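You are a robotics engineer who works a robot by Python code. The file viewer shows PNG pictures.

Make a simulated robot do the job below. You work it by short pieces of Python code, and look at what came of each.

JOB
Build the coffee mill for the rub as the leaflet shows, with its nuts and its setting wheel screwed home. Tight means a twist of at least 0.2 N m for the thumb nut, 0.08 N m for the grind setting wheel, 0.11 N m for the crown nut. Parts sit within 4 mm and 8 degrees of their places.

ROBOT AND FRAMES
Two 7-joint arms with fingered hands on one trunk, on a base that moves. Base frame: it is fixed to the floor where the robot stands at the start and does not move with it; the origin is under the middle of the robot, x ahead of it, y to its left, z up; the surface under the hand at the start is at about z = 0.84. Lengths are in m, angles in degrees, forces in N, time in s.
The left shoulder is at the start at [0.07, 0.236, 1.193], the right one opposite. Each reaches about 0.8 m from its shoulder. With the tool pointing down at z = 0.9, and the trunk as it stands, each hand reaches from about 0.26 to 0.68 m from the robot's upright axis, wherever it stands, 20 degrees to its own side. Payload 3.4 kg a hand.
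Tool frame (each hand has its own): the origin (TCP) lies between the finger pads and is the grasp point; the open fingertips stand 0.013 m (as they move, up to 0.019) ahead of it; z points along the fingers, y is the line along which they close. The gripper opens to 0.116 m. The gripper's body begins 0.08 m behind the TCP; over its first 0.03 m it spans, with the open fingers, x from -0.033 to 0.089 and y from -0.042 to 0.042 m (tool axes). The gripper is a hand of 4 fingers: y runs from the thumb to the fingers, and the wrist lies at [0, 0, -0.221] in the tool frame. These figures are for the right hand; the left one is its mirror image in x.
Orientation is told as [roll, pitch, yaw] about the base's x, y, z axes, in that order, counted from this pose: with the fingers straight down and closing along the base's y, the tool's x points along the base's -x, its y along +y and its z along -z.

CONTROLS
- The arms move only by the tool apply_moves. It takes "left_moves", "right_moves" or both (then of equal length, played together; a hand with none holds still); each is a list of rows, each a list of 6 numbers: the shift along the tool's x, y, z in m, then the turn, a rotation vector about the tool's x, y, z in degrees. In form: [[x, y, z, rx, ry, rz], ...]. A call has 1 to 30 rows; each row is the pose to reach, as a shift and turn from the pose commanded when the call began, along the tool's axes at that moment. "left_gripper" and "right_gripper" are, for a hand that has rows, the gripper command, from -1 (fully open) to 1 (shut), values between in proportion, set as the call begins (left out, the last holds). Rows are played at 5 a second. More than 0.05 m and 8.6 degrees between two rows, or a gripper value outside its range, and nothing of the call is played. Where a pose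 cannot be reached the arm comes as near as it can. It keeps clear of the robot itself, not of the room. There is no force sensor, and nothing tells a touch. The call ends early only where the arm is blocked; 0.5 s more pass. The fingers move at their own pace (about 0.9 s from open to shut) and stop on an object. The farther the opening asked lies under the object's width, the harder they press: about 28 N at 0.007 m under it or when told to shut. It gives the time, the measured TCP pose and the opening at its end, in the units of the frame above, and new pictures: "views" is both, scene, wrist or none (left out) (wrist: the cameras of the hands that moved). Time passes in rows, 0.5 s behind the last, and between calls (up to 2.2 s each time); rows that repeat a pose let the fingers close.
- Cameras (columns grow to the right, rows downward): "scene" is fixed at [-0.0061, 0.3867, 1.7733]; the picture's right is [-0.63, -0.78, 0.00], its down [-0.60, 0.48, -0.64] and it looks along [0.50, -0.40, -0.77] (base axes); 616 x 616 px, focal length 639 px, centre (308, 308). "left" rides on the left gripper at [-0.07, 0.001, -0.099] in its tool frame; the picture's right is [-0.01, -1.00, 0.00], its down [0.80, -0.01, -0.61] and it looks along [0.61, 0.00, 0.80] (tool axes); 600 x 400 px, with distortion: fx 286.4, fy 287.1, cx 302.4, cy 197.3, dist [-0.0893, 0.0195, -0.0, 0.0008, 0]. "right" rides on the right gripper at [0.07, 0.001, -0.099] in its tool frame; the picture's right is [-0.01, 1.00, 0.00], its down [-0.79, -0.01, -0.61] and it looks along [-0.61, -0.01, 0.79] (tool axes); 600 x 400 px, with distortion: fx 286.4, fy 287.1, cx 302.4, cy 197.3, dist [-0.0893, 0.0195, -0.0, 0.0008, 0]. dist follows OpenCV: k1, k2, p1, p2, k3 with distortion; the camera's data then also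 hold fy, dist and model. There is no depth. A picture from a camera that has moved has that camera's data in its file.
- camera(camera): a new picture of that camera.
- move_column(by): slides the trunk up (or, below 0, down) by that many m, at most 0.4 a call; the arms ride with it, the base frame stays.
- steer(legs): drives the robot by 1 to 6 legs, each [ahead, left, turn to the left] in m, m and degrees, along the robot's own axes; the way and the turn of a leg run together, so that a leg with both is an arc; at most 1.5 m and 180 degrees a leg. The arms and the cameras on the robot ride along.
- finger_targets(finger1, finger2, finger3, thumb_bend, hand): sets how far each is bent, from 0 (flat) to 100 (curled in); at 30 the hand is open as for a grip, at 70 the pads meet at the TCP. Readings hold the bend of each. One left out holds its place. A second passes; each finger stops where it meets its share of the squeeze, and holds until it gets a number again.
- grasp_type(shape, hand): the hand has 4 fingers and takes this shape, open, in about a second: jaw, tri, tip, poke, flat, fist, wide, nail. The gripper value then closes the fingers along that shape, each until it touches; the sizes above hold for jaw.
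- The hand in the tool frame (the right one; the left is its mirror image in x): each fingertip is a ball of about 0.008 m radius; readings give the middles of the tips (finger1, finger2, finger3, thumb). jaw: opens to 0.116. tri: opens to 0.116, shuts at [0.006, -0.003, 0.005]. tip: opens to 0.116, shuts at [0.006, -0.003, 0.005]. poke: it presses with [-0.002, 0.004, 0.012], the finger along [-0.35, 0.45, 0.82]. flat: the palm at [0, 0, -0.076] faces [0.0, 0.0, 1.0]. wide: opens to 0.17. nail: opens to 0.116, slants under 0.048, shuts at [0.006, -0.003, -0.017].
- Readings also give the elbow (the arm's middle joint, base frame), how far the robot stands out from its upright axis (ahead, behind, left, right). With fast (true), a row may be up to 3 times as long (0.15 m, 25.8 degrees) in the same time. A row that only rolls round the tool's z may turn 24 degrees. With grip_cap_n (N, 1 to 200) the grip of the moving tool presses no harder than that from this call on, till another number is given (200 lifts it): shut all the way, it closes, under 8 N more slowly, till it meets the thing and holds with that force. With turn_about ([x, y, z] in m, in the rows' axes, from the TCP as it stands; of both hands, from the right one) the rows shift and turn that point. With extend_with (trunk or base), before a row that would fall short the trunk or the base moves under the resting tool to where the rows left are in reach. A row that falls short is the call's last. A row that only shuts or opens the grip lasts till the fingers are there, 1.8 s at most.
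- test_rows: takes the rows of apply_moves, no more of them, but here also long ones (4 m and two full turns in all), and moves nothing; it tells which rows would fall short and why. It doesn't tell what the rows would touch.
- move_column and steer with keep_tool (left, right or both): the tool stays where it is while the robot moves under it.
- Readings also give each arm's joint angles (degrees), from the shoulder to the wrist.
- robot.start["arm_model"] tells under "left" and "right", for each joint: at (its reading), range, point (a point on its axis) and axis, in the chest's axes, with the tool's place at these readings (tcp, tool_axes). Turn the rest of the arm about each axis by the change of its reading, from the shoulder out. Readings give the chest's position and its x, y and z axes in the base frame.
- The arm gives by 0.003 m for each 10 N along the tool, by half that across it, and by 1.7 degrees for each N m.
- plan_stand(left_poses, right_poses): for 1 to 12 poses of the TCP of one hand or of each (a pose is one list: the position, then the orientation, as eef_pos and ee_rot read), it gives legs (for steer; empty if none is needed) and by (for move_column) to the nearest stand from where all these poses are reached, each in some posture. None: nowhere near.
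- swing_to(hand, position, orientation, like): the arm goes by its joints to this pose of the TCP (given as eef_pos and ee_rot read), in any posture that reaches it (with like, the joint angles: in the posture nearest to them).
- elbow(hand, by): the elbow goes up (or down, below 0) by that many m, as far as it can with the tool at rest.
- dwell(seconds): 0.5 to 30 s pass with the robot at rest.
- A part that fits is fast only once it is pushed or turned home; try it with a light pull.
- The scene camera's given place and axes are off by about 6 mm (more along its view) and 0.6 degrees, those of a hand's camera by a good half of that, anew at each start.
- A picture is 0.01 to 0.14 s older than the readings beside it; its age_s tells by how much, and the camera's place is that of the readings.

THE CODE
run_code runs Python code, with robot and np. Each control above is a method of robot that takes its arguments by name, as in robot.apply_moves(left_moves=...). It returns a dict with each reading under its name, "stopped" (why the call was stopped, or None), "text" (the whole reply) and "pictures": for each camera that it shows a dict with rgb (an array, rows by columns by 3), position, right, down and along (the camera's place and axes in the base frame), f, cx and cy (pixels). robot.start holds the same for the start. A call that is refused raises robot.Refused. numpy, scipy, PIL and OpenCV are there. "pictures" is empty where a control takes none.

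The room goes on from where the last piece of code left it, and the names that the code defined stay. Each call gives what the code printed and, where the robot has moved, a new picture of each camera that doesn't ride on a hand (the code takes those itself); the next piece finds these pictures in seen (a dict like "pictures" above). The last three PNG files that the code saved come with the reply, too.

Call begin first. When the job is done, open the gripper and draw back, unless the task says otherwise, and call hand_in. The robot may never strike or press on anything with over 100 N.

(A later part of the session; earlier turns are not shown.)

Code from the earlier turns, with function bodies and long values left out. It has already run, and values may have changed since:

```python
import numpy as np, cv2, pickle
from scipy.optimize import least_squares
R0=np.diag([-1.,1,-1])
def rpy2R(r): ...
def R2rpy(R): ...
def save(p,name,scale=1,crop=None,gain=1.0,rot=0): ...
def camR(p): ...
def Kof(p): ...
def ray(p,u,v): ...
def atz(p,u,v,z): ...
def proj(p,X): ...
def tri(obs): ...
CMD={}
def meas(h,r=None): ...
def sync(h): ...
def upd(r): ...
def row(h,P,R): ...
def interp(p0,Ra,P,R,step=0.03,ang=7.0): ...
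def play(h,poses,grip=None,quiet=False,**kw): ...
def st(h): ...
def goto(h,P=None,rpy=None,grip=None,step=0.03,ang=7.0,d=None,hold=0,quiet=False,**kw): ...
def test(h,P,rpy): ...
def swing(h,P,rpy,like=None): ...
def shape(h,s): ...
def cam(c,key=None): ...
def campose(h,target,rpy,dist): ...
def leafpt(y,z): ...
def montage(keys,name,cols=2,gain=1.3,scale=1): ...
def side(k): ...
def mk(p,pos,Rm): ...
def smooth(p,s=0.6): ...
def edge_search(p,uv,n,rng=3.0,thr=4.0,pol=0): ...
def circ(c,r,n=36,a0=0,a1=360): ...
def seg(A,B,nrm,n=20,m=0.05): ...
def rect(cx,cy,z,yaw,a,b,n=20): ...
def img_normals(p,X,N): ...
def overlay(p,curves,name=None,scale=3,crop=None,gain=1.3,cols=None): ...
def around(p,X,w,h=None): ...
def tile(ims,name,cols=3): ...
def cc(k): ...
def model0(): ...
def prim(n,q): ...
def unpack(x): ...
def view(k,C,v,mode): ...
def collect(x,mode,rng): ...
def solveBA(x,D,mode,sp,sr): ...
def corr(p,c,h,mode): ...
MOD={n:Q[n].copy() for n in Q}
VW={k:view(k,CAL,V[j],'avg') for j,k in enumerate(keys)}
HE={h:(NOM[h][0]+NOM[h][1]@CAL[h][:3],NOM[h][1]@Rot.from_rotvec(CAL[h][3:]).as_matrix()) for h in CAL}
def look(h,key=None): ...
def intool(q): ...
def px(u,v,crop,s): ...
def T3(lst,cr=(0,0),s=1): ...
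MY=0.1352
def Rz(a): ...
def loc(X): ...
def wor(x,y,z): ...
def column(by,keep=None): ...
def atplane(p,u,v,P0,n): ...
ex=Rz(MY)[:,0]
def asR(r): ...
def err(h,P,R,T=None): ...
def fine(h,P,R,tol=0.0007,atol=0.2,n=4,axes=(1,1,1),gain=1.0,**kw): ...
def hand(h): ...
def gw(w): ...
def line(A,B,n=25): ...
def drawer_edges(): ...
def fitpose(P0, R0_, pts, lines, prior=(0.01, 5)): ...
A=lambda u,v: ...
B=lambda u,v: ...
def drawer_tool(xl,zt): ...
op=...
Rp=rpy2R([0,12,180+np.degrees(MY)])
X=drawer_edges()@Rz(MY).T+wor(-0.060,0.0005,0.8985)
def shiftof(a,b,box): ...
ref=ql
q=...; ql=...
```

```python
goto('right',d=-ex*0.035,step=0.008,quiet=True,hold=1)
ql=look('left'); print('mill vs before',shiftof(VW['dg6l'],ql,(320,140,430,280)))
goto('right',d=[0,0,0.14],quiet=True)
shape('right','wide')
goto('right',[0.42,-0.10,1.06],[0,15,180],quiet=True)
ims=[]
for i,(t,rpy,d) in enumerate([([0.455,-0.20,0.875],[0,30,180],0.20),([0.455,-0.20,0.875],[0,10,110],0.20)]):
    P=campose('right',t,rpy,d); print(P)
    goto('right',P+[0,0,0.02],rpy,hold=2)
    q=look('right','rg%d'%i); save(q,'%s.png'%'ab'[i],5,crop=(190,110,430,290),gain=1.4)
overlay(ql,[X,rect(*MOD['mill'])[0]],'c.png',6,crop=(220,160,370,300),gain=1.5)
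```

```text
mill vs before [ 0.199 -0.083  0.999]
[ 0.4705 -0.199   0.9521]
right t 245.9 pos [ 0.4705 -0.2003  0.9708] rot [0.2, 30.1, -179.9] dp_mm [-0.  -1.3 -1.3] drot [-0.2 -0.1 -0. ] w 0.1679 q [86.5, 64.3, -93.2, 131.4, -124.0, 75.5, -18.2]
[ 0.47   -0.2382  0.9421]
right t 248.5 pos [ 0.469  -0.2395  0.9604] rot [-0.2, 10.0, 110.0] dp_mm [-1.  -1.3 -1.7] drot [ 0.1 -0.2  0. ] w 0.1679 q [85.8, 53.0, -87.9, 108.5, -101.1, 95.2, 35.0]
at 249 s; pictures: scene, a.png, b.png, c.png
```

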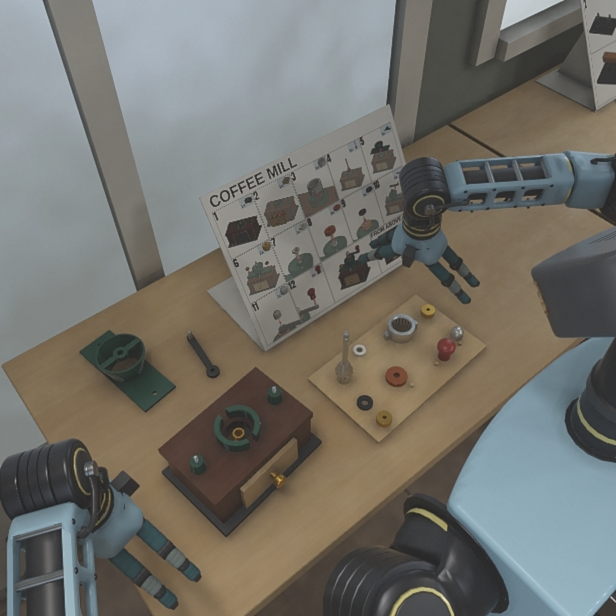

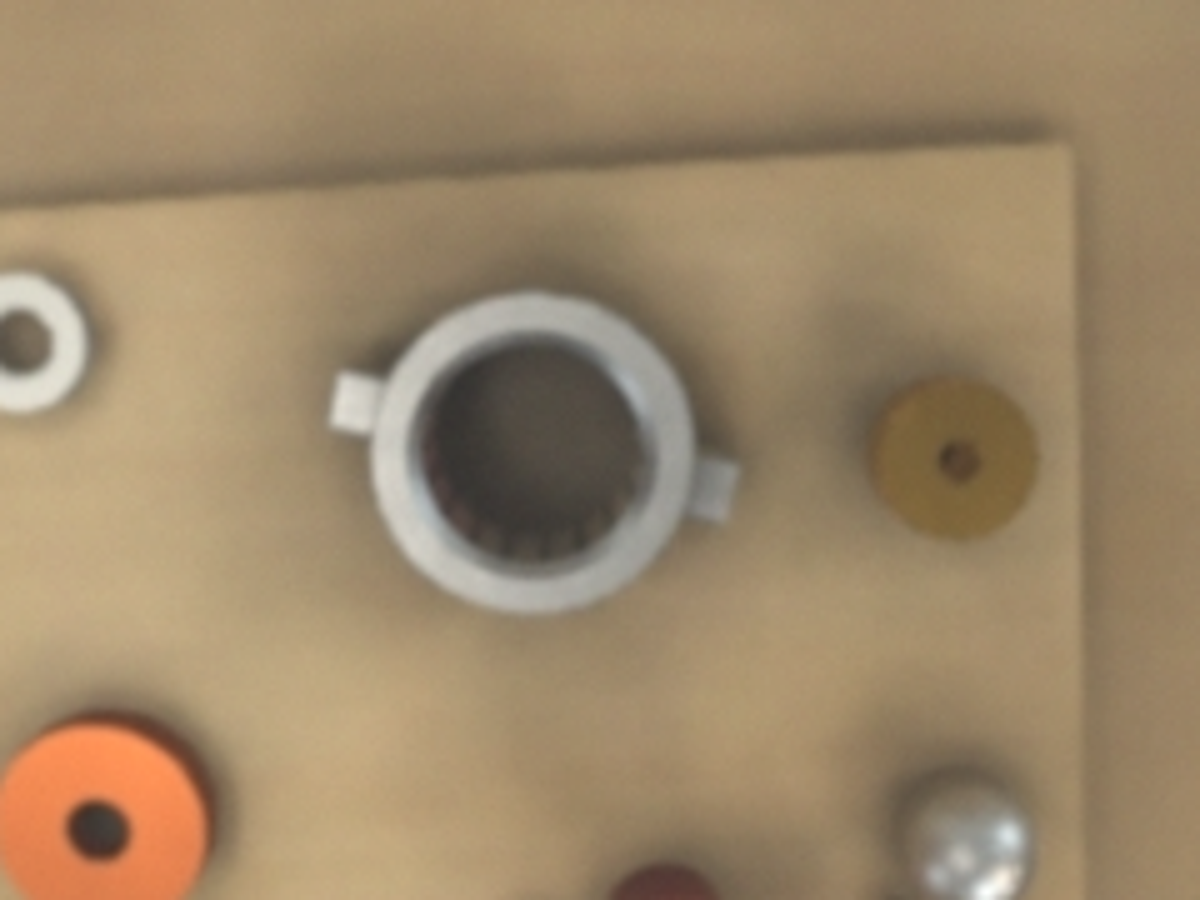

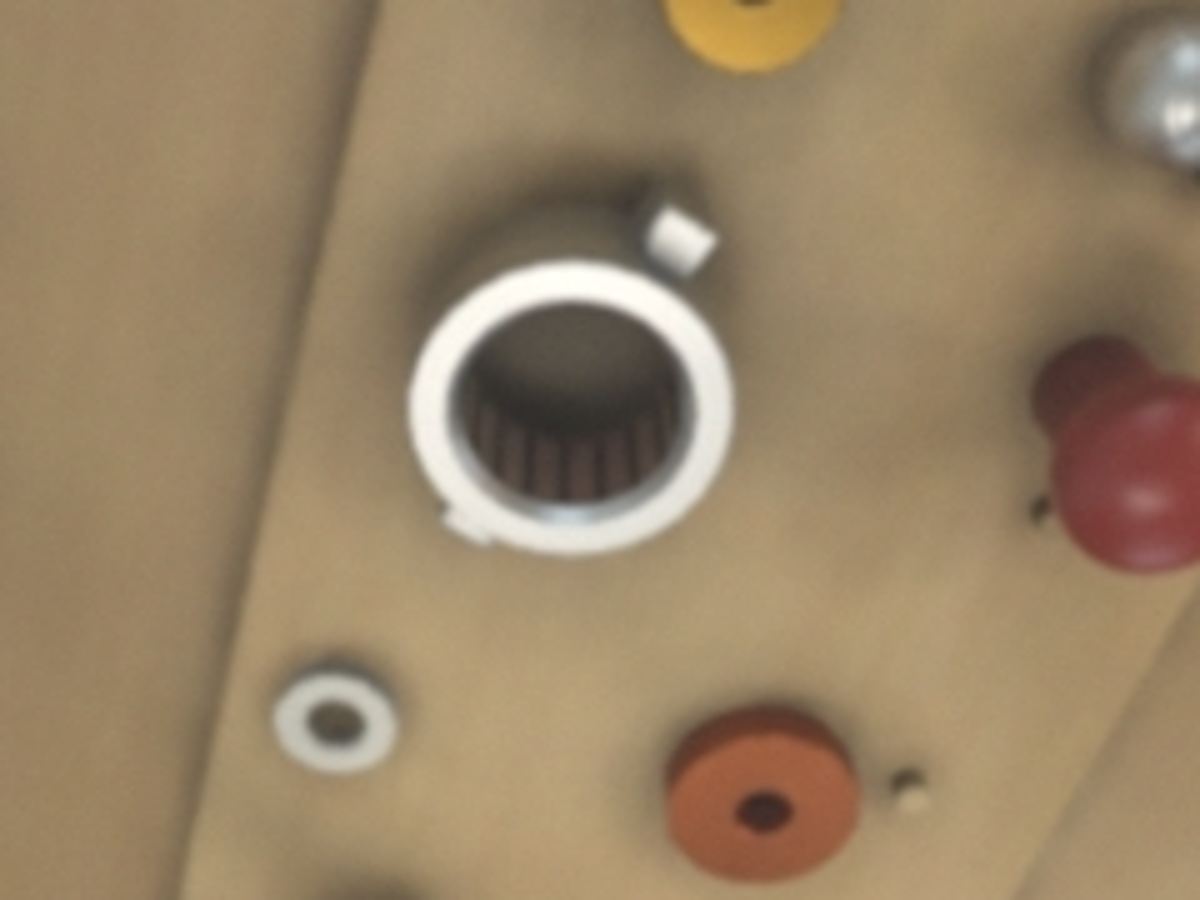

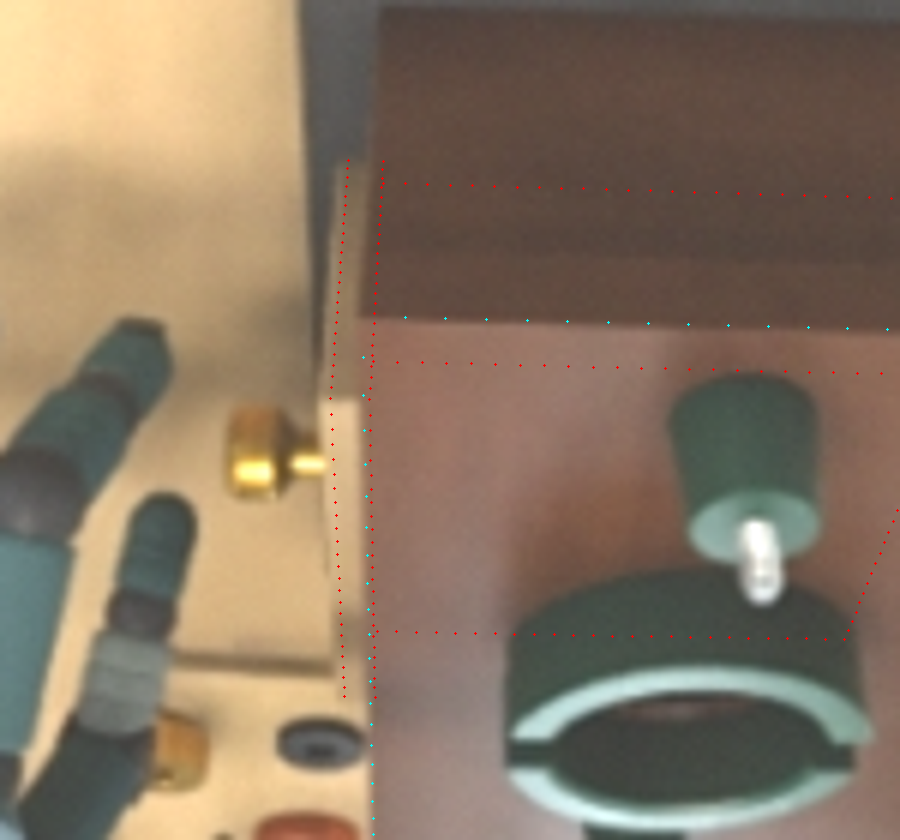

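```python
lib5=r'''
def fitcirc(vs,c,r,fix=(),sidef='all',rngs=(4,2.5,1.5),thr=4,pol=0,n=48,maskf=None,verbose=True,sig=0.3):
    x=np.r_[np.array(c,float),r]; free=[i for i in range(4) if 'xyzr'[i] not in fix]
    for rng in rngs:
        D=[]
        for v in vs:
            X,N=circ(x[:3],x[3],n); m=np.ones(n,bool); f=((v['position']-X)*N).sum(1)/np.linalg.norm(v['position']-X,axis=1)
            if sidef=='far': m=f<0.05
            if sidef=='near': m=f>-0.05
            if maskf is not None: m&=maskf(N)
            I=np.where(m)[0]; uv,nn=img_normals(v,X[I],N[I]); e,ok,b=edge_search(v,uv,nn,rng,thr,pol)
            D.append((v,I[ok],e[ok],nn[ok]))
        def res(y):
            z=x.copy(); z[free]=y; X=circ(z[:3],z[3],n)[0]
            return np.concatenate([((np.atleast_2d(proj(v,X[I]))-e)*nn).sum(1) for v,I,e,nn in D if len(I)])
        s=least_squares(res,x[free],loss='cauchy',f_scale=sig,x_scale=1e-3); x[free]=s.x
    if verbose: print('  circ',x,'n',len(s.fun),'med',np.round(np.median(np.abs(s.fun)),2))
    return x
def cyl(c,r,z0,z1,n=36):
    return np.vstack([circ([c[0],c[1],z0],r,n)[0],circ([c[0],c[1],z1],r,n)[0]])
'''
open('lib5.py','w').write(lib5); exec(lib5)
c0=tri([(VW['rg0'],*px(533,452,(190,110),5)),(VW['rg1'],*px(572,407,(190,110),5))]); print(c0)
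vs=[VW[k] for k in('rg0','rg1','cr7','cr6','cr5','cl7','cl6','low0')]
RG=fitcirc(vs,c0[0],0.0245,sidef='far')
for n,(a,b) in {'lugR outer1':((740,464),(673,203)),'lugR outer2':((728,524),(720,238))}.items():
    print(n,tri([(VW['rg0'],*px(*a,(190,110),5)),(VW['rg1'],*px(*b,(190,110),5))]))
zl=0.8700
l=[atz(VW['rg0'],*px(*a,(190,110),5),zl) for a in((740,464),(728,524),(340,371),(329,429))]; print(l)
dl=(l[2]+l[3]-l[0]-l[1])/2; print(np.degrees(np.arctan2(dl[1],dl[0])),np.linalg.norm(dl),np.mean(l,0),np.linalg.norm(l[0]-l[1]))
q=VW['low0']
print('tray corner',tri([(q,*px(229,35,(100,20),3)),(VW['cl7'],*px(1180,686,(150,100),4)),(VW['cr7'],460,106)]))
print('tray corner',tri([(VW['low1'],*px(1030,218,(100,20),3)),(VW['cl7'],*px(195,739,(150,100),4)),(VW['cr0'],412,189)]))
ZT=0.8475
overlay(q,[cyl(RG,RG[3],ZT,RG[2]),cyl(MOD['n2'],0.0128,ZT,MOD['n2'][2]),cyl(MOD['ow'],0.0187,ZT,MOD['ow'][2])],'a.png',4,crop=(170,80,470,260),gain=1.5)
```

```text
(array([ 0.4515, -0.197 ,  0.8693]), [[0.0, 0.2], [-0.2, -0.0]])
  circ [ 0.4521 -0.1971  0.8741  0.0243] n 232 med 0.21
lugR outer1 (array([ 0.4477, -0.2301,  0.8607]), [[0.1, 0.7], [-0.7, -0.2]])
lugR outer2 (array([ 0.4388, -0.228 ,  0.8627]), [[0.0, 0.0], [-0.0, -0.0]])
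[array([ 0.4496, -0.2289,  0.87  ]), array([ 0.4402, -0.2271,  0.87  ]), array([ 0.4644, -0.1675,  0.87  ]), array([ 0.4555, -0.1655,  0.87  ])]
76.2281380781149 0.06333583106877369 [ 0.4524 -0.1973  0.87  ] 0.00954879173554372
tray corner (array([ 0.3318, -0.2969,  0.8474]), [[0.7, 0.5], [-0.4, 0.5], [0.2, -0.9]])
tray corner (array([ 0.3159, -0.0144,  0.8478]), [[1.2, 0.3], [-0.3, 0.4], [-1.0, -0.4]])
at 249 s; pictures: a.png
```

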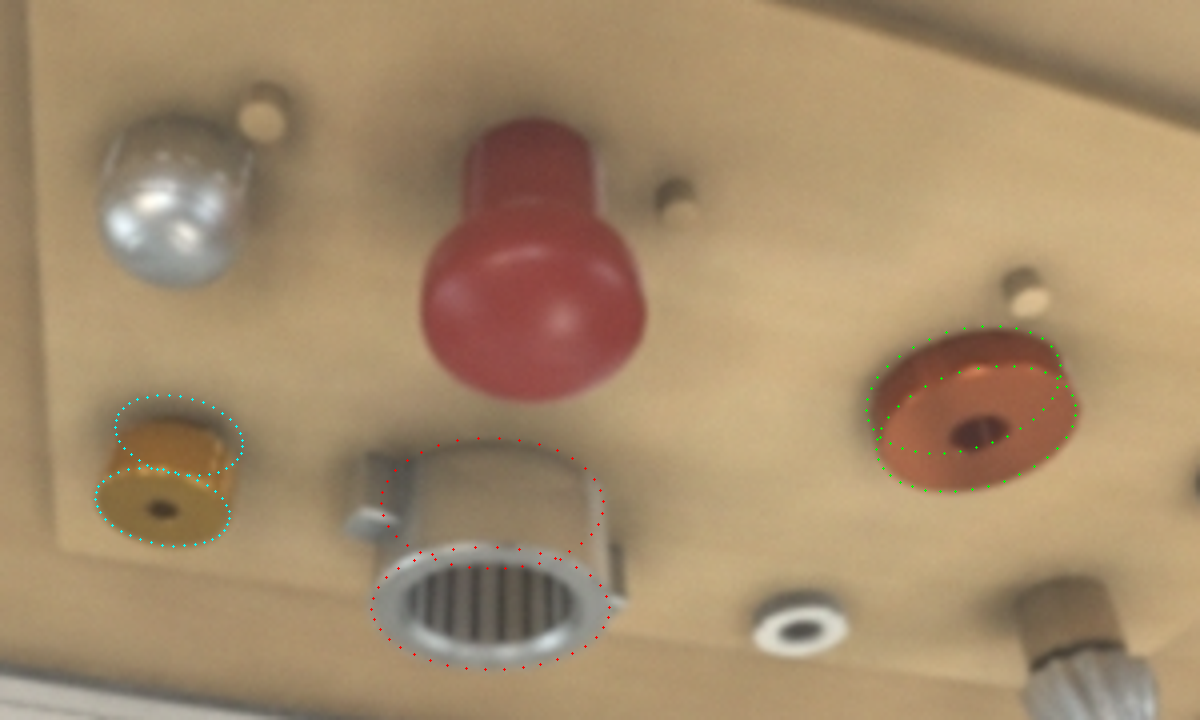

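```python
shape('right','jaw')
Rg=rpy2R([0,0,76.2]); Pg=np.array([0.4522,-0.1972,0.8690+0.005])
goto('right',Pg+[0,0,0.05],Rg,grip=gw(0.062),hold=2)
goto('right',Pg+[0,0,0.022],Rg,step=0.01,hold=1,quiet=True)
fine('right',Pg+[0,0,0.022],Rg,gain=0.7,n=2)
goto('right',d=[0,0,-0.022],step=0.008,hold=1)
q=look('right','rg2'); print(q['T'][0]-Pg)
print(fitcirc([q],RG[:3],RG[3],fix='zr',sidef='far')[:3]-RG[:3])
overlay(q,[circ(RG[:3],RG[3])[0]],'a.png',2,gain=1.4)
```

```text
right t 251.2 pos [ 0.4503 -0.1986  0.9234] rot [-0.2, 0.0, 76.1] dp_mm [-1.9 -1.4 -0.6] drot [-0.  -0.2 -0.1] w 0.0617 q [78.4, 52.5, -85.4, 109.0, -98.5, 87.8, 70.2]
  fine right err mm [1.  0.6 0.4] deg [ 0.06  0.14 -0.01]
  fine right err mm [0.8 1.3 0.5] deg [-0.18 -0.27 -0.11]
  fine right err mm [ 0.2 -1.1 -1.1] deg [ 0.08  0.01 -0.08]
right t 255.1 pos [ 0.4533 -0.1974  0.8737] rot [0.0, 0.1, 76.3] dp_mm [-0.2 -1.5 -1. ] drot [-0.   0.1  0.2] w 0.0621 q [73.6, 50.6, -88.0, 105.8, -103.2, 82.6, 69.6]
[ 0.0008 -0.0003  0.    ]
  circ [ 0.4522 -0.1983  0.8741  0.0243] n 30 med 0.29
[ 0.0001 -0.0012  0.    ]
at 255 s; pictures: scene, a.png
```

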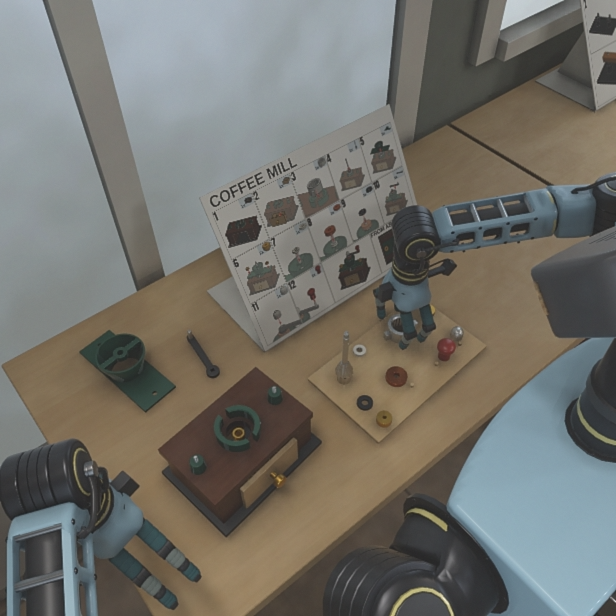

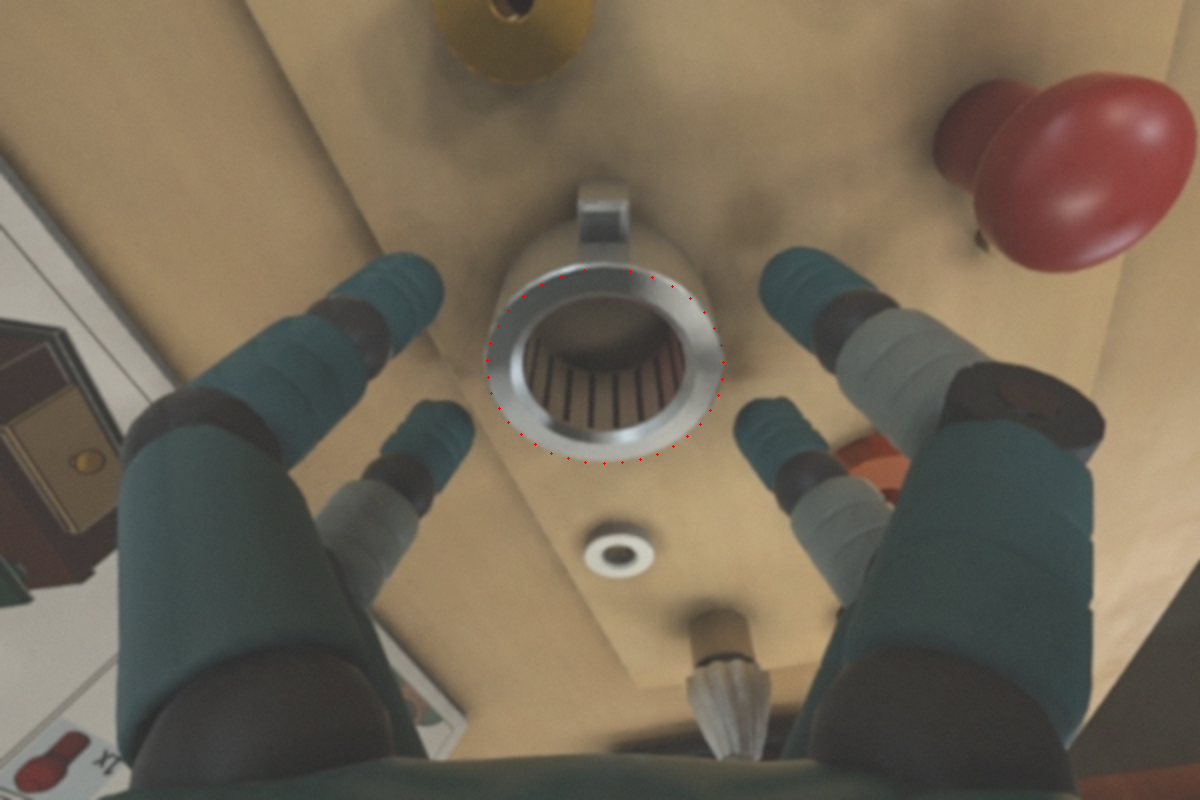

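```python
goto('right',grip=1,hold=5,grip_cap_n=14); hand('right')
q1=look('right','rg3'); zt=q1['T'][0][2]
goto('right',d=[0,0,0.03],step=0.008,hold=1); hand('right')
q=look('right','rg4')
def upright(q):
    # view in a frame that has the tool's origin and is z-up when the tool points down: axes = tool axes * R0
    return mk(q,R0@HE[q['h']][0],R0@HE[q['h']][1])
u=upright(q); u1=upright(q1)
print(RG[2]-zt)
c1=fitcirc([u1],[0,0,RG[2]-zt],RG[3],fix='r',sidef='far'); c=fitcirc([u],[0,0,RG[2]-zt],RG[3],fix='r',sidef='far'); c=fitcirc([u],[0,0,RG[2]-zt],RG[3],fix='zr',sidef='far')
overlay(u,[circ(c[:3],c[3])[0],circ([c[0],c[1],c[2]-0.0263],c[3])[0]],'a.png',4,crop=(170,70,430,270),gain=1.4)
```

```text
right t 258.3 pos [ 0.453  -0.1962  0.8739] rot [0.0, 0.1, 76.3] dp_mm [-0.5 -0.3 -0.8] drot [-0.   0.1  0.2] w 0.031 q [73.6, 50.4, -88.0, 105.5, -103.2, 82.6, 69.5]
  right w 0.031 bend [59.0, 60.0, 61.0, 59.0] tips mm [[18.9, 23.4, 5.7], [-19.3, 23.0, 5.0], [-18.6, -22.4, 4.5], [19.6, -23.4, 3.6]]
right t 259.6 pos [ 0.4539 -0.1954  0.9056] rot [0.0, 0.1, 76.3] dp_mm [0.4 0.5 0.9] drot [-0.   0.1  0.2] w 0.031 q [76.1, 51.2, -85.8, 107.3, -100.5, 86.2, 69.8]
  right w 0.031 bend [59.0, 60.0, 61.0, 59.0] tips mm [[18.5, 24.2, 3.4], [-18.7, 22.1, 4.4], [-18.9, -21.0, 4.1], [19.6, -22.5, 3.8]]
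0.00021703263127814676
  circ [-0.      0.001  -0.0004  0.0243] n 23 med 0.1
  circ [-0.001   0.0009  0.0009  0.0243] n 24 med 0.23
  circ [-0.0003  0.0009  0.0002  0.0243] n 25 med 0.38
at 260 s; pictures: scene, a.png
```

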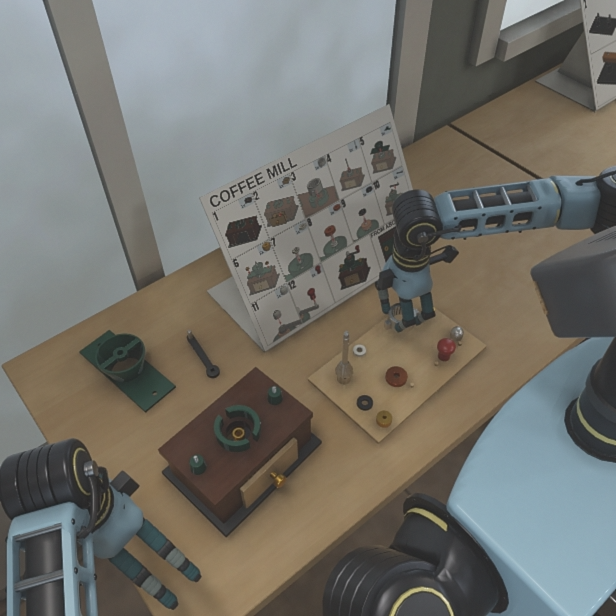

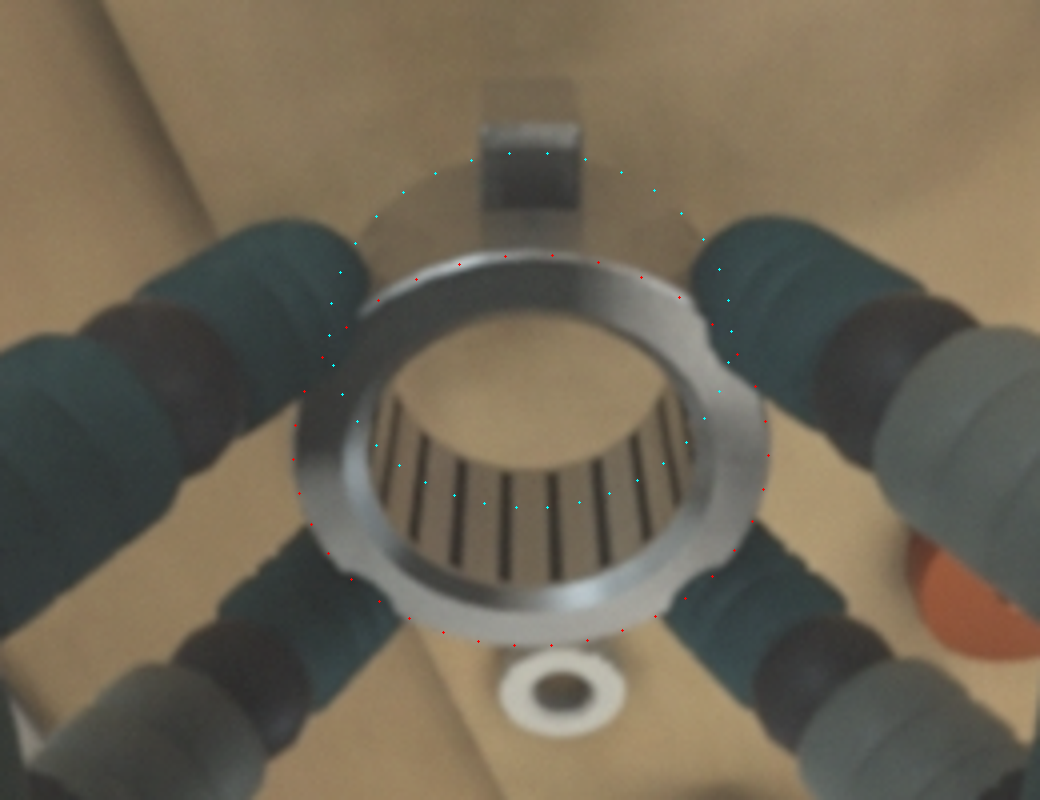

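```python
goto('right',[0.45,-0.19,1.04],step=0.025,quiet=True)
YM=np.degrees(MY)
Rm_=rpy2R([0,0,180+YM]); cin=np.array([-0.0003,0.0009,0.0003])
P=wor(0,0,0.9488+0.0263+0.012)-Rz(np.radians(180+YM))@cin
goto('right',[P[0],P[1]-0.05,1.04],Rm_,step=0.025,ang=10*0.8,quiet=True)
goto('right',P,Rm_,step=0.015,hold=1)
Pl=campose('left',wor(0,0,0.955),[0,22,90+YM],0.25); print(Pl)
goto('left',Pl+[0,0.03,0.02],[0,22,90+YM],quiet=True); goto('left',Pl,hold=2)
fine('right',P,Rm_,gain=0.7,n=2)
def seatcurves():
    c=MOD['seat']; return np.vstack([circ(c[:3],c[3])[0],circ(c[:3],c[4])[0]])
q=look('right','rg5'); ql=look('left','rg5l'); tp,tR=q['T']; c=tp+tR@R0@cin
overlay(q,[cyl(c,0.0243,c[2],c[2]-0.0263),seatcurves()],'a.png',4,crop=(170,30,430,260),gain=1.4)
overlay(ql,[cyl(c,0.0243,c[2],c[2]-0.0263),seatcurves()],'b.png',6,crop=(220,140,390,280),gain=1.4)
```

```text
right t 266.7 pos [0.4331 0.1699 0.9887] rot [-0.1, 0.0, -172.3] dp_mm [-0.4 -0.7  1.9] drot [ 0.1  0.  -0. ] w 0.0311 q [88.7, -20.2, -85.8, 53.4, -93.8, 92.8, -24.3]
[0.4196 0.2822 1.0154]
left t 269.5 pos [0.421  0.2816 1.016 ] rot [-0.1, 22.2, 97.7] dp_mm [ 1.4 -0.6  0.6] drot [-0.2 -0.1 -0. ] w 0.1688 q [121.1, 80.9, -118.8, 114.9, -67.9, 75.5, 38.3]
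  fine right err mm [ 0.3  0.5 -1.3] deg [-0.11 -0.05  0.06]
  fine right err mm [-0.4  1.1 -0.5] deg [-0.09 -0.02  0.04]
  fine right err mm [-0.4 -0.   0.4] deg [-0.07 -0.03  0.03]
at 272 s; pictures: scene, a.png, b.png
```

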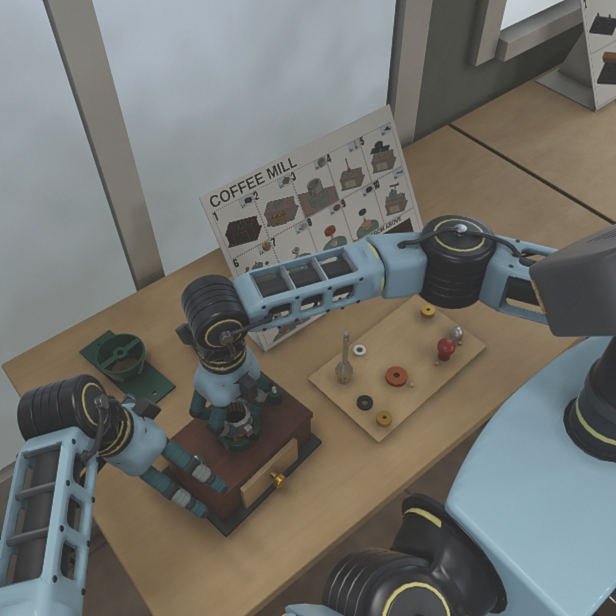

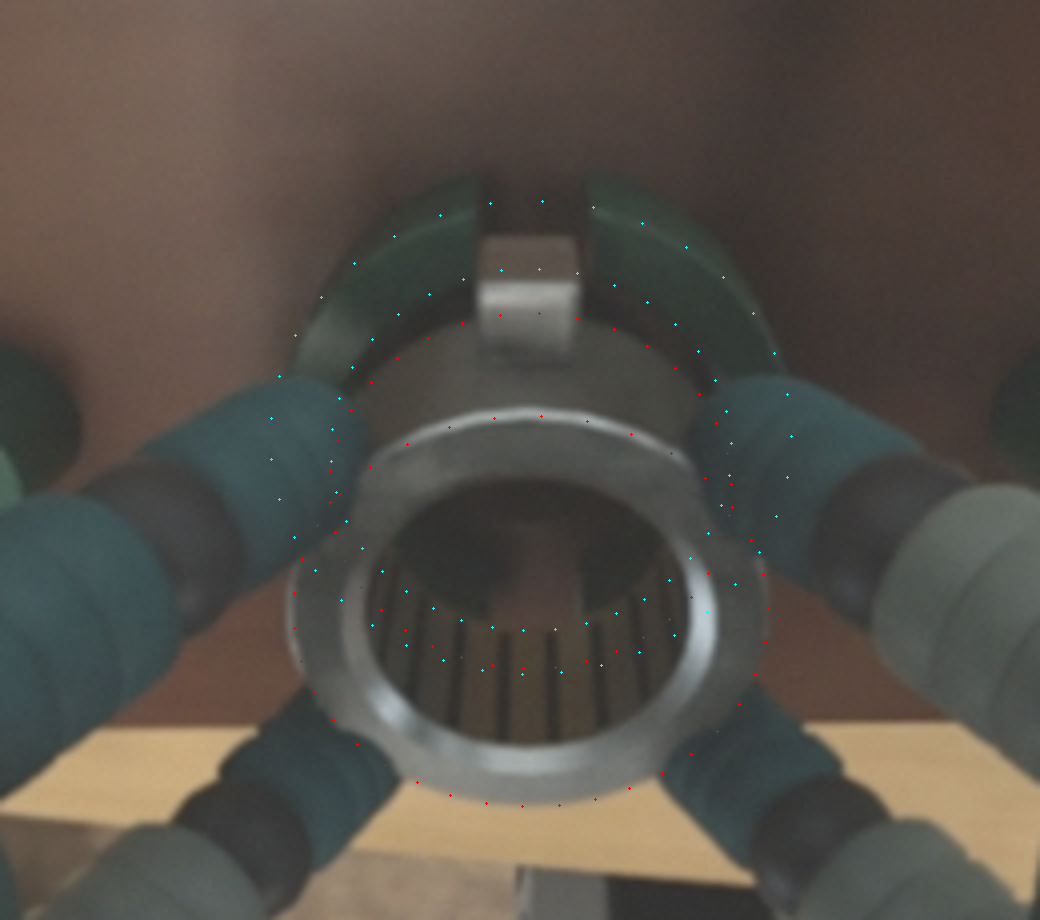

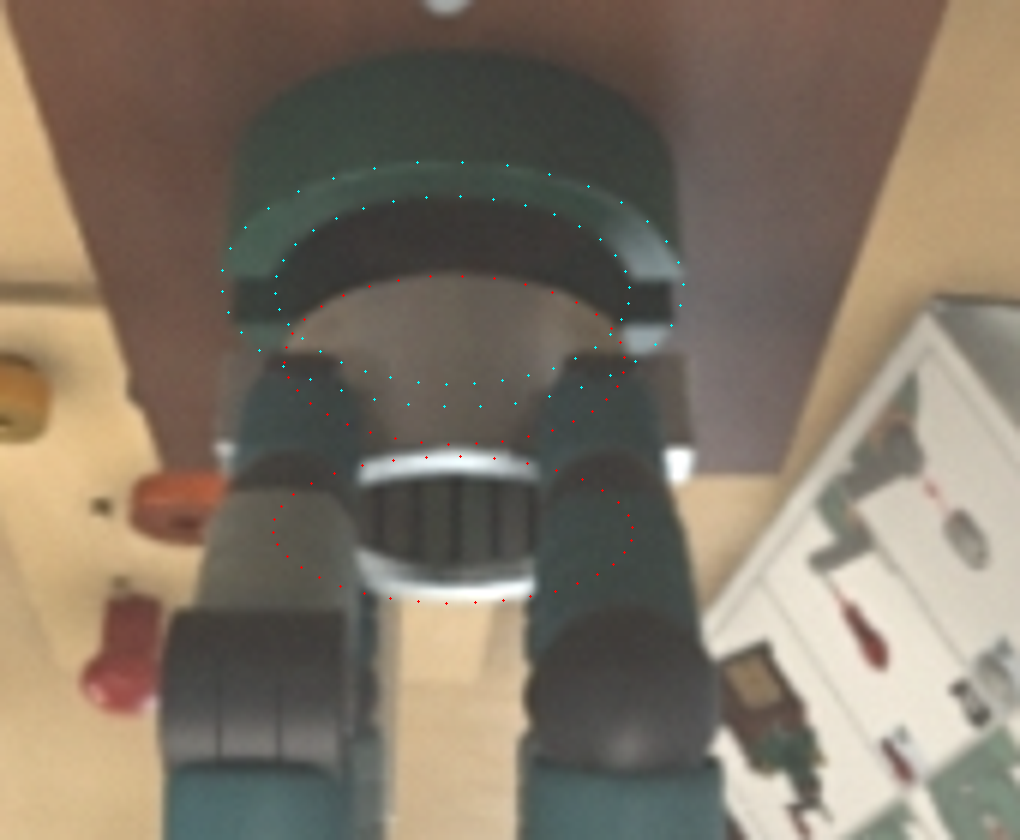

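```python
ey=Rz(MY)[:,1]
goto('right',d=-ey*0.0006+[0,0,-0.009],step=0.003,hold=1)
q=look('right','rg6'); print(loc(q['T'][0]))
save(q,'a.png',4,crop=(170,30,430,260),gain=1.6)
goto('right',d=[0,0,-0.008],step=0.002,hold=1); hand('right')
q=look('right','rg7'); print(loc(q['T'][0])); ql=look('left','rg7l'); tp,tR=q['T']; c=tp+tR@R0@cin
overlay(q,[cyl(c,0.0243,c[2],c[2]-0.0263),seatcurves()],'b.png',4,crop=(170,30,430,260),gain=1.6)
overlay(ql,[cyl(c,0.0243,c[2],c[2]-0.0263),seatcurves()],'c.png',6,crop=(220,140,390,280),gain=1.4)
```

```text
right t 274.0 pos [0.4336 0.1709 0.9769] rot [-0.1, 0.0, -172.3] dp_mm [ 0.1 -0.2  0.3] drot [ 0.2  0.1 -0.1] w 0.031 q [87.7, -20.2, -86.6, 53.4, -94.3, 91.8, -24.3]
[0.0005 0.0009 0.9767]
right t 275.6 pos [0.4339 0.1701 0.9701] rot [-0.1, -0.1, -172.3] dp_mm [ 0.4 -1.   1.5] drot [ 0.2  0.2 -0.1] w 0.0311 q [87.0, -20.0, -87.2, 53.5, -94.5, 91.2, -24.3]
  right w 0.0311 bend [60.0, 61.0, 61.0, 59.0] tips mm [[19.3, 23.1, 3.6], [-18.7, 22.1, 4.4], [-18.9, -21.0, 4.1], [19.6, -22.5, 3.8]]
[-0.0001  0.0006  0.9705]
at 276 s; pictures: scene, a.png, b.png, c.png
```

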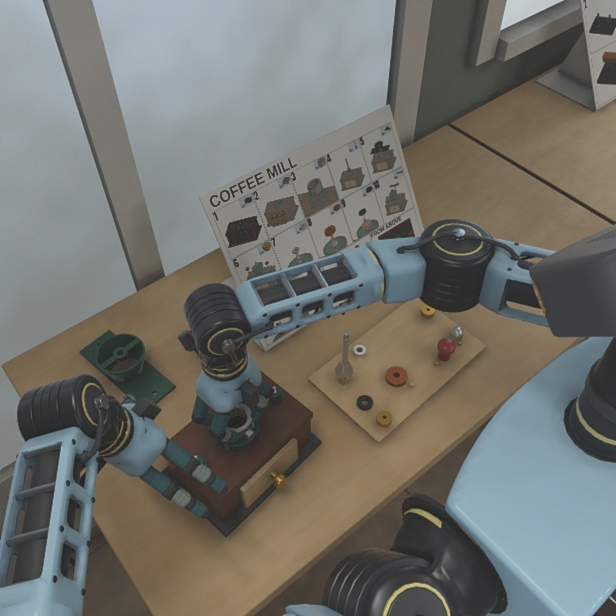

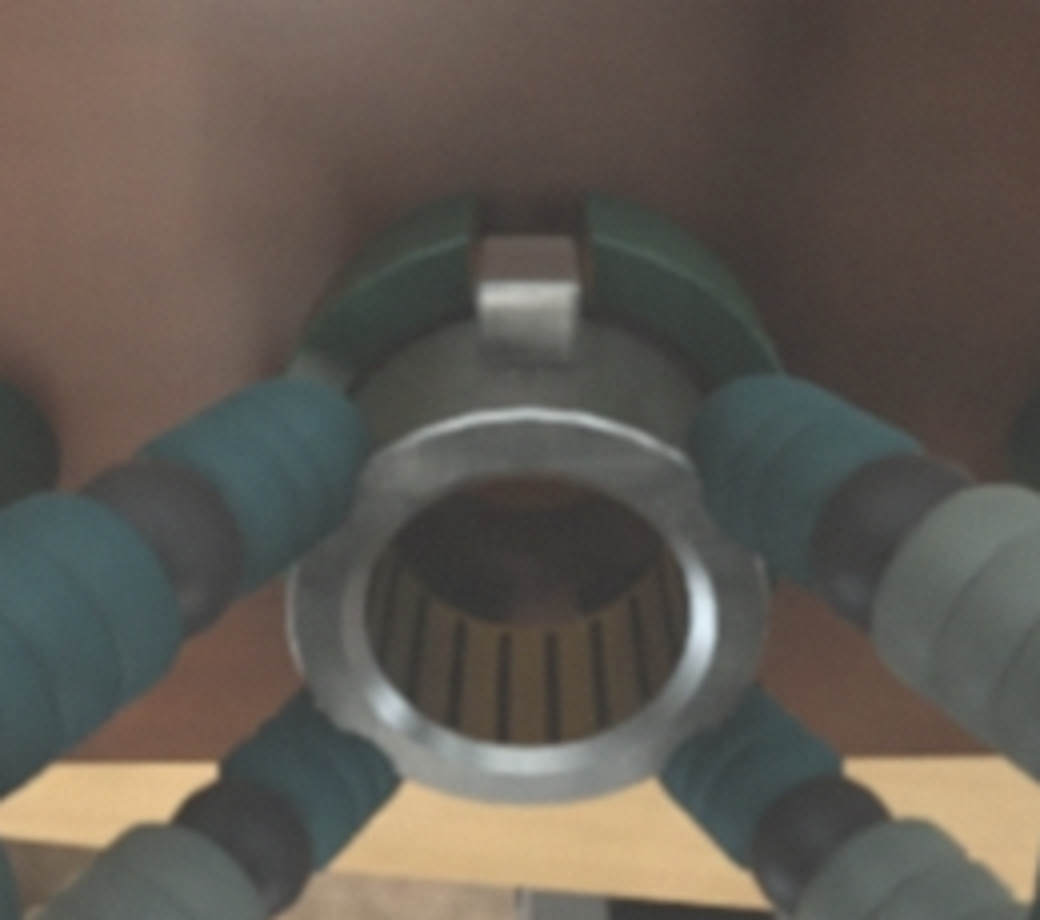

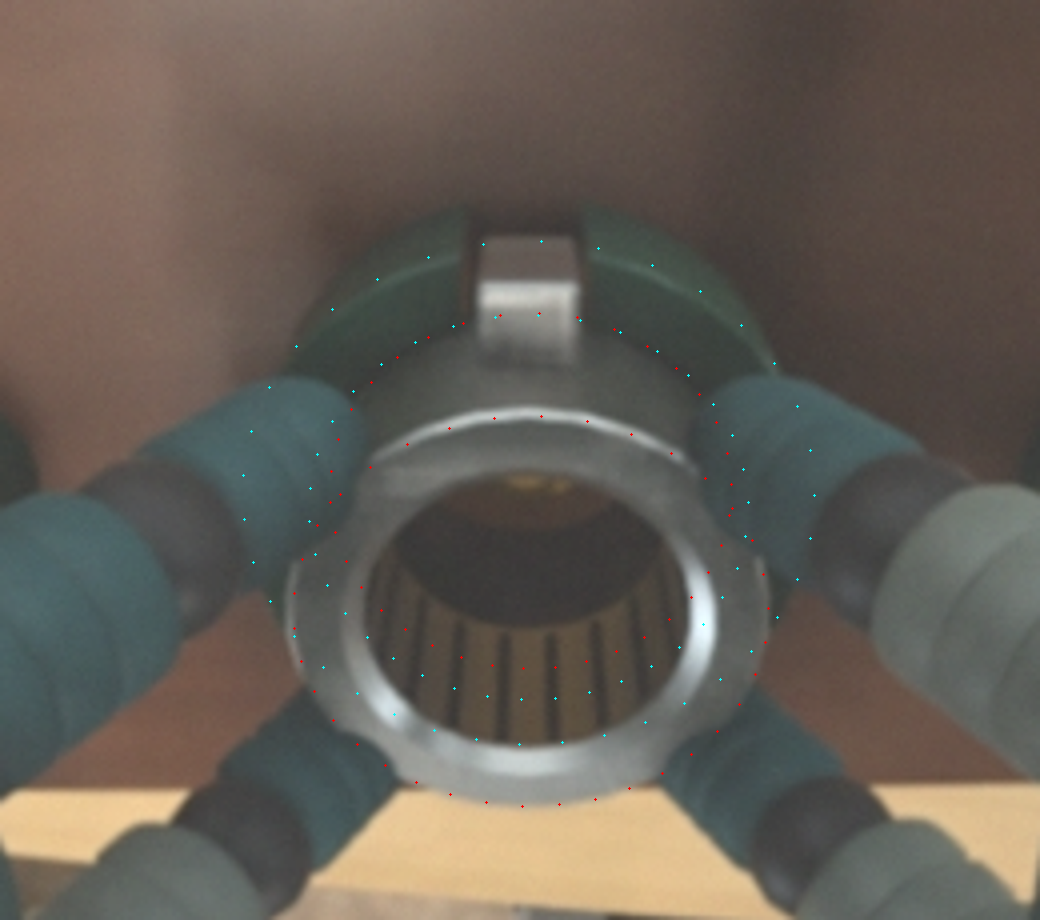

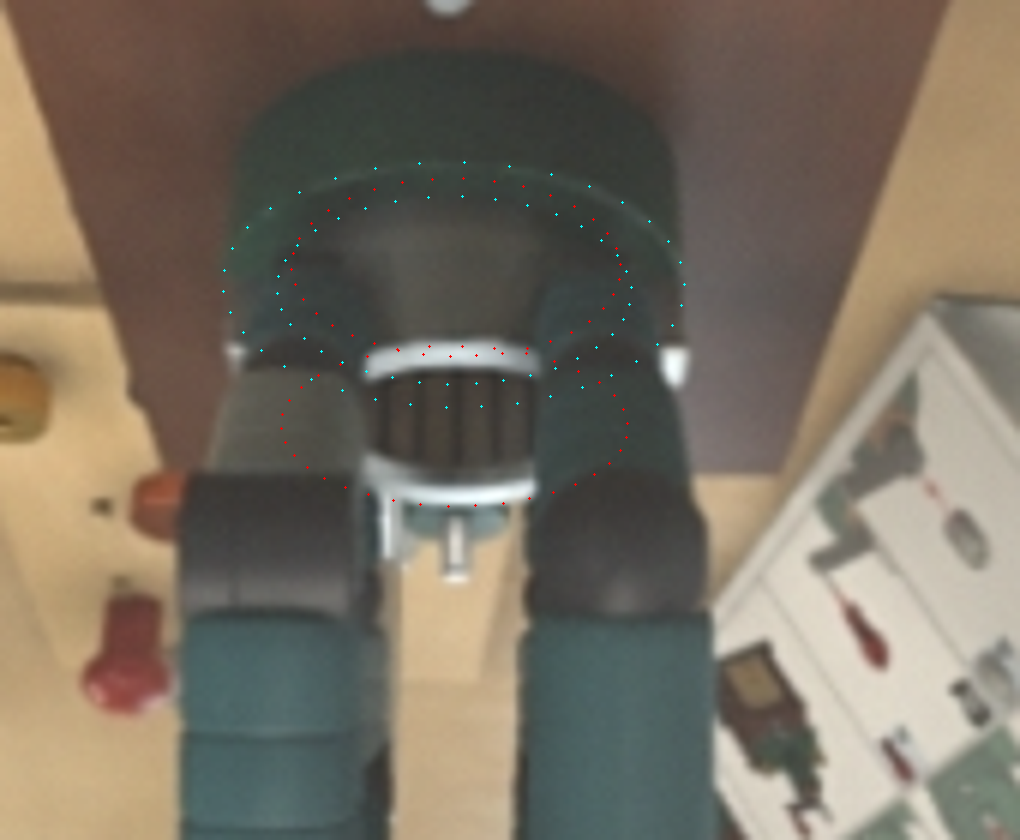

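```python
goto('right',d=[0,0,-0.007],step=0.002,hold=1); hand('right')
goto('right',grip=gw(0.06),hold=3)
goto('right',d=[0,0,0.02],step=0.007,hold=1)
q=look('right','rg8'); ql=look('left','rg8l')
c=fitcirc([q,ql],wor(0,0,0.955),0.0243,fix='r',sidef='far'); print(loc(c[:3]))
overlay(q,[circ(c[:3],c[3])[0],seatcurves()],'b.png',4,crop=(170,30,430,260),gain=1.6)
overlay(ql,[circ(c[:3],c[3])[0],seatcurves()],'c.png',6,crop=(220,140,390,280),gain=1.4)
```

```text
right t 277.2 pos [0.4337 0.1715 0.9622] rot [-0.2, -0.1, -172.3] dp_mm [0.2 0.4 0.6] drot [ 0.3  0.2 -0.1] w 0.0318 q [86.2, -20.1, -87.8, 53.2, -94.9, 90.4, -24.5]
  right w 0.0318 bend [60.0, 61.0, 61.0, 59.0] tips mm [[19.3, 23.1, 3.6], [-18.7, 22.1, 4.4], [-18.9, -21.0, 4.1], [19.6, -22.5, 3.8]]
right t 278.9 pos [0.4346 0.1699 0.961 ] rot [-0.1, 0.0, -172.3] dp_mm [ 1.1 -1.2 -0.6] drot [ 0.2  0.1 -0.1] w 0.0601 q [86.2, -19.9, -87.9, 53.6, -95.0, 90.4, -24.3]
right t 279.9 pos [0.4325 0.1708 0.9809] rot [-0.1, 0.0, -172.3] dp_mm [-1.  -0.3 -0.7] drot [ 0.2  0.1 -0.1] w 0.0601 q [88.3, -20.1, -86.3, 53.6, -93.9, 92.2, -24.2]
  circ [0.434  0.1696 0.9555 0.0243] n 46 med 0.11
[ 0.0001 -0.0001  0.9555]
at 280 s; pictures: scene, b.png, c.png
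```

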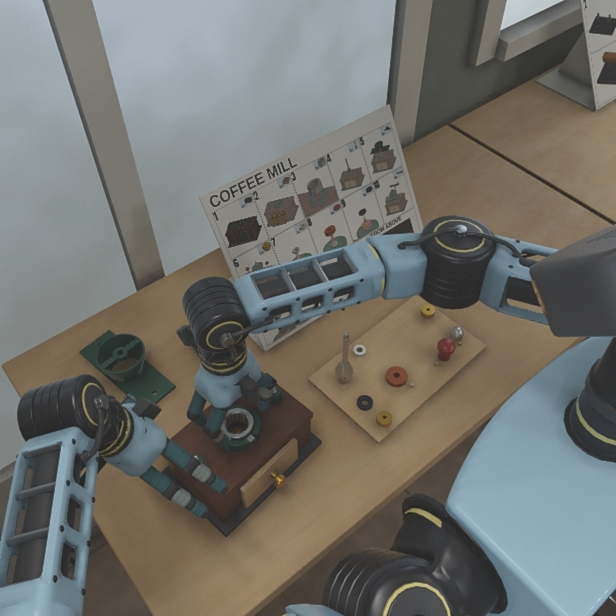

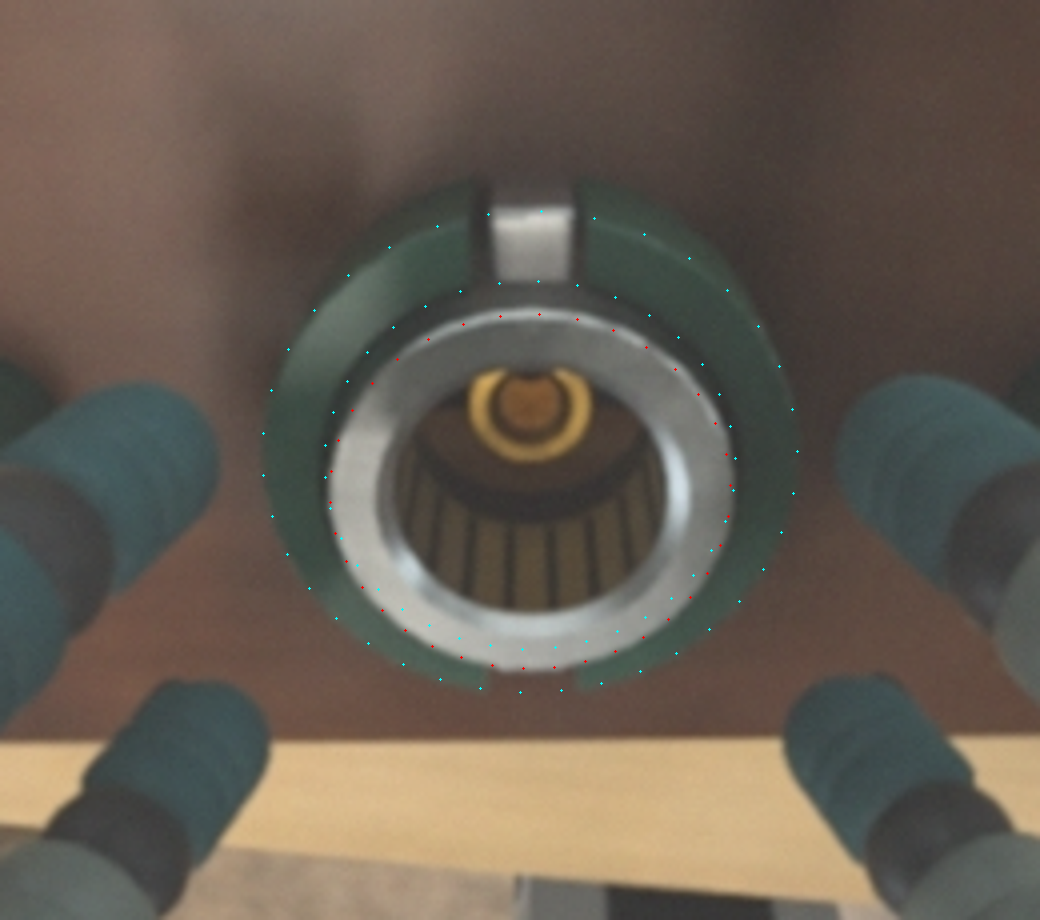

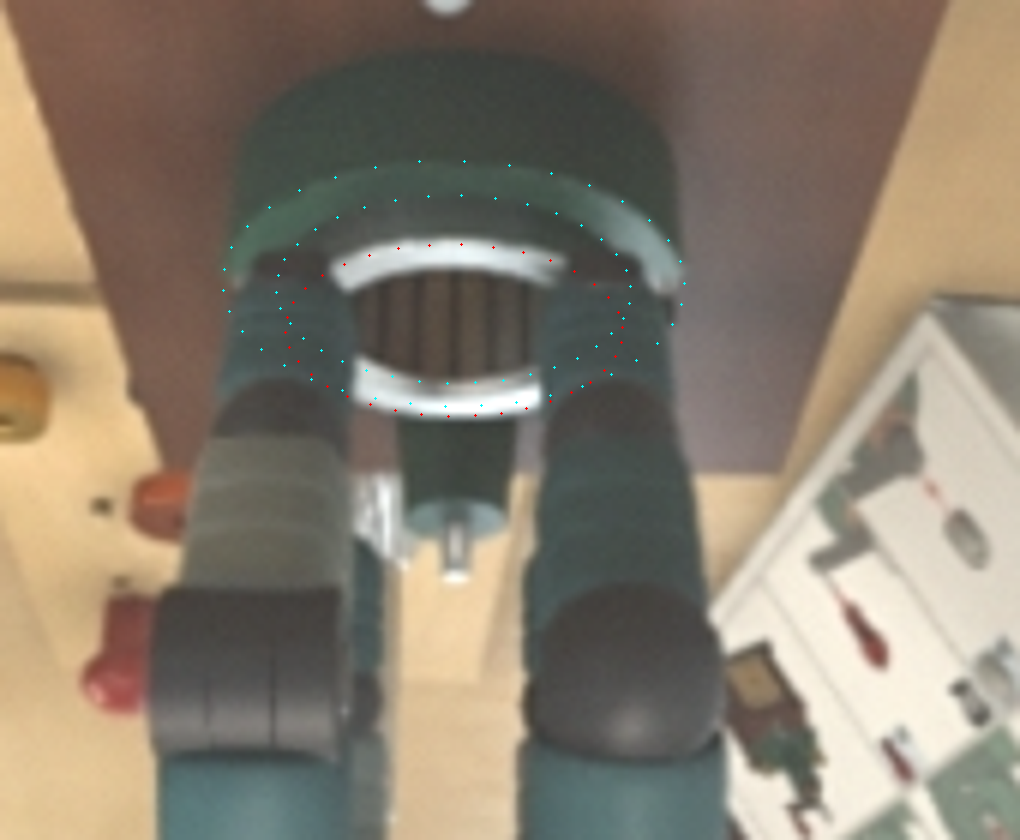

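```python
goto('right',grip=gw(0.006),hold=3,quiet=True,grip_cap_n=200)
ref=look('left')
goto('right',d=[0,0,-0.012],step=0.003,hold=1)
goto('right',d=[0,0,-0.004],step=0.002,hold=2); hand('right')
ql=look('left'); save(ql,'a.png',6,crop=(220,140,390,280),gain=1.4)
goto('right',d=[0,0,0.016],step=0.005,hold=1,quiet=True)
goto('right',grip=gw(0.06),hold=2,quiet=True)
q=look('right','rg9'); ql=look('left','rg9l')
c=fitcirc([q,ql],wor(0,0,0.955),0.0243,fix='r',sidef='far'); print(loc(c[:3]),shiftof(ref,ql,(280,175,310,215)))
goto('right',d=[0,-0.05,0.08],quiet=True)
shape('right','wide')
goto('right',[0.40,-0.30,1.06],[0,0,150])
```

```text
right t 282.9 pos [0.4347 0.1689 0.9708] rot [-0.1, 0.0, -172.3] dp_mm [ 1.2 -2.2  1.2] drot [ 0.2  0.1 -0.1] w 0.0053 q [87.1, -20.0, -87.3, 53.7, -94.4, 91.1, -24.2]
right t 284.2 pos [0.4333 0.1716 0.9693] rot [-0.1, 0.0, -172.3] dp_mm [-0.2  0.5  3.7] drot [ 0.2  0.1 -0.1] w 0.0064 q [87.0, -20.3, -87.5, 53.1, -94.5, 90.9, -24.4]
  right w 0.0064 bend [68.0, 69.0, 68.0, 68.0] tips mm [[19.1, 10.0, 4.7], [-18.6, 9.4, 3.5], [-18.8, -10.9, 4.5], [17.8, -10.3, 3.5]]
  circ [0.4325 0.1693 0.9543 0.0243] n 43 med 0.28
[-0.0014 -0.0002  0.9543] [-0.363  0.409  0.978]
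right t 292.5 pos [ 0.3988 -0.3019  1.0607] rot [-0.2, 0.0, 150.0] dp_mm [-1.2 -1.9  0.7] drot [ 0.2 -0.1  0. ] w 0.1693 q [89.9, 74.4, -74.2, 118.9, -82.2, 103.4, -14.4]
at 292 s; pictures: scene, a.png
```

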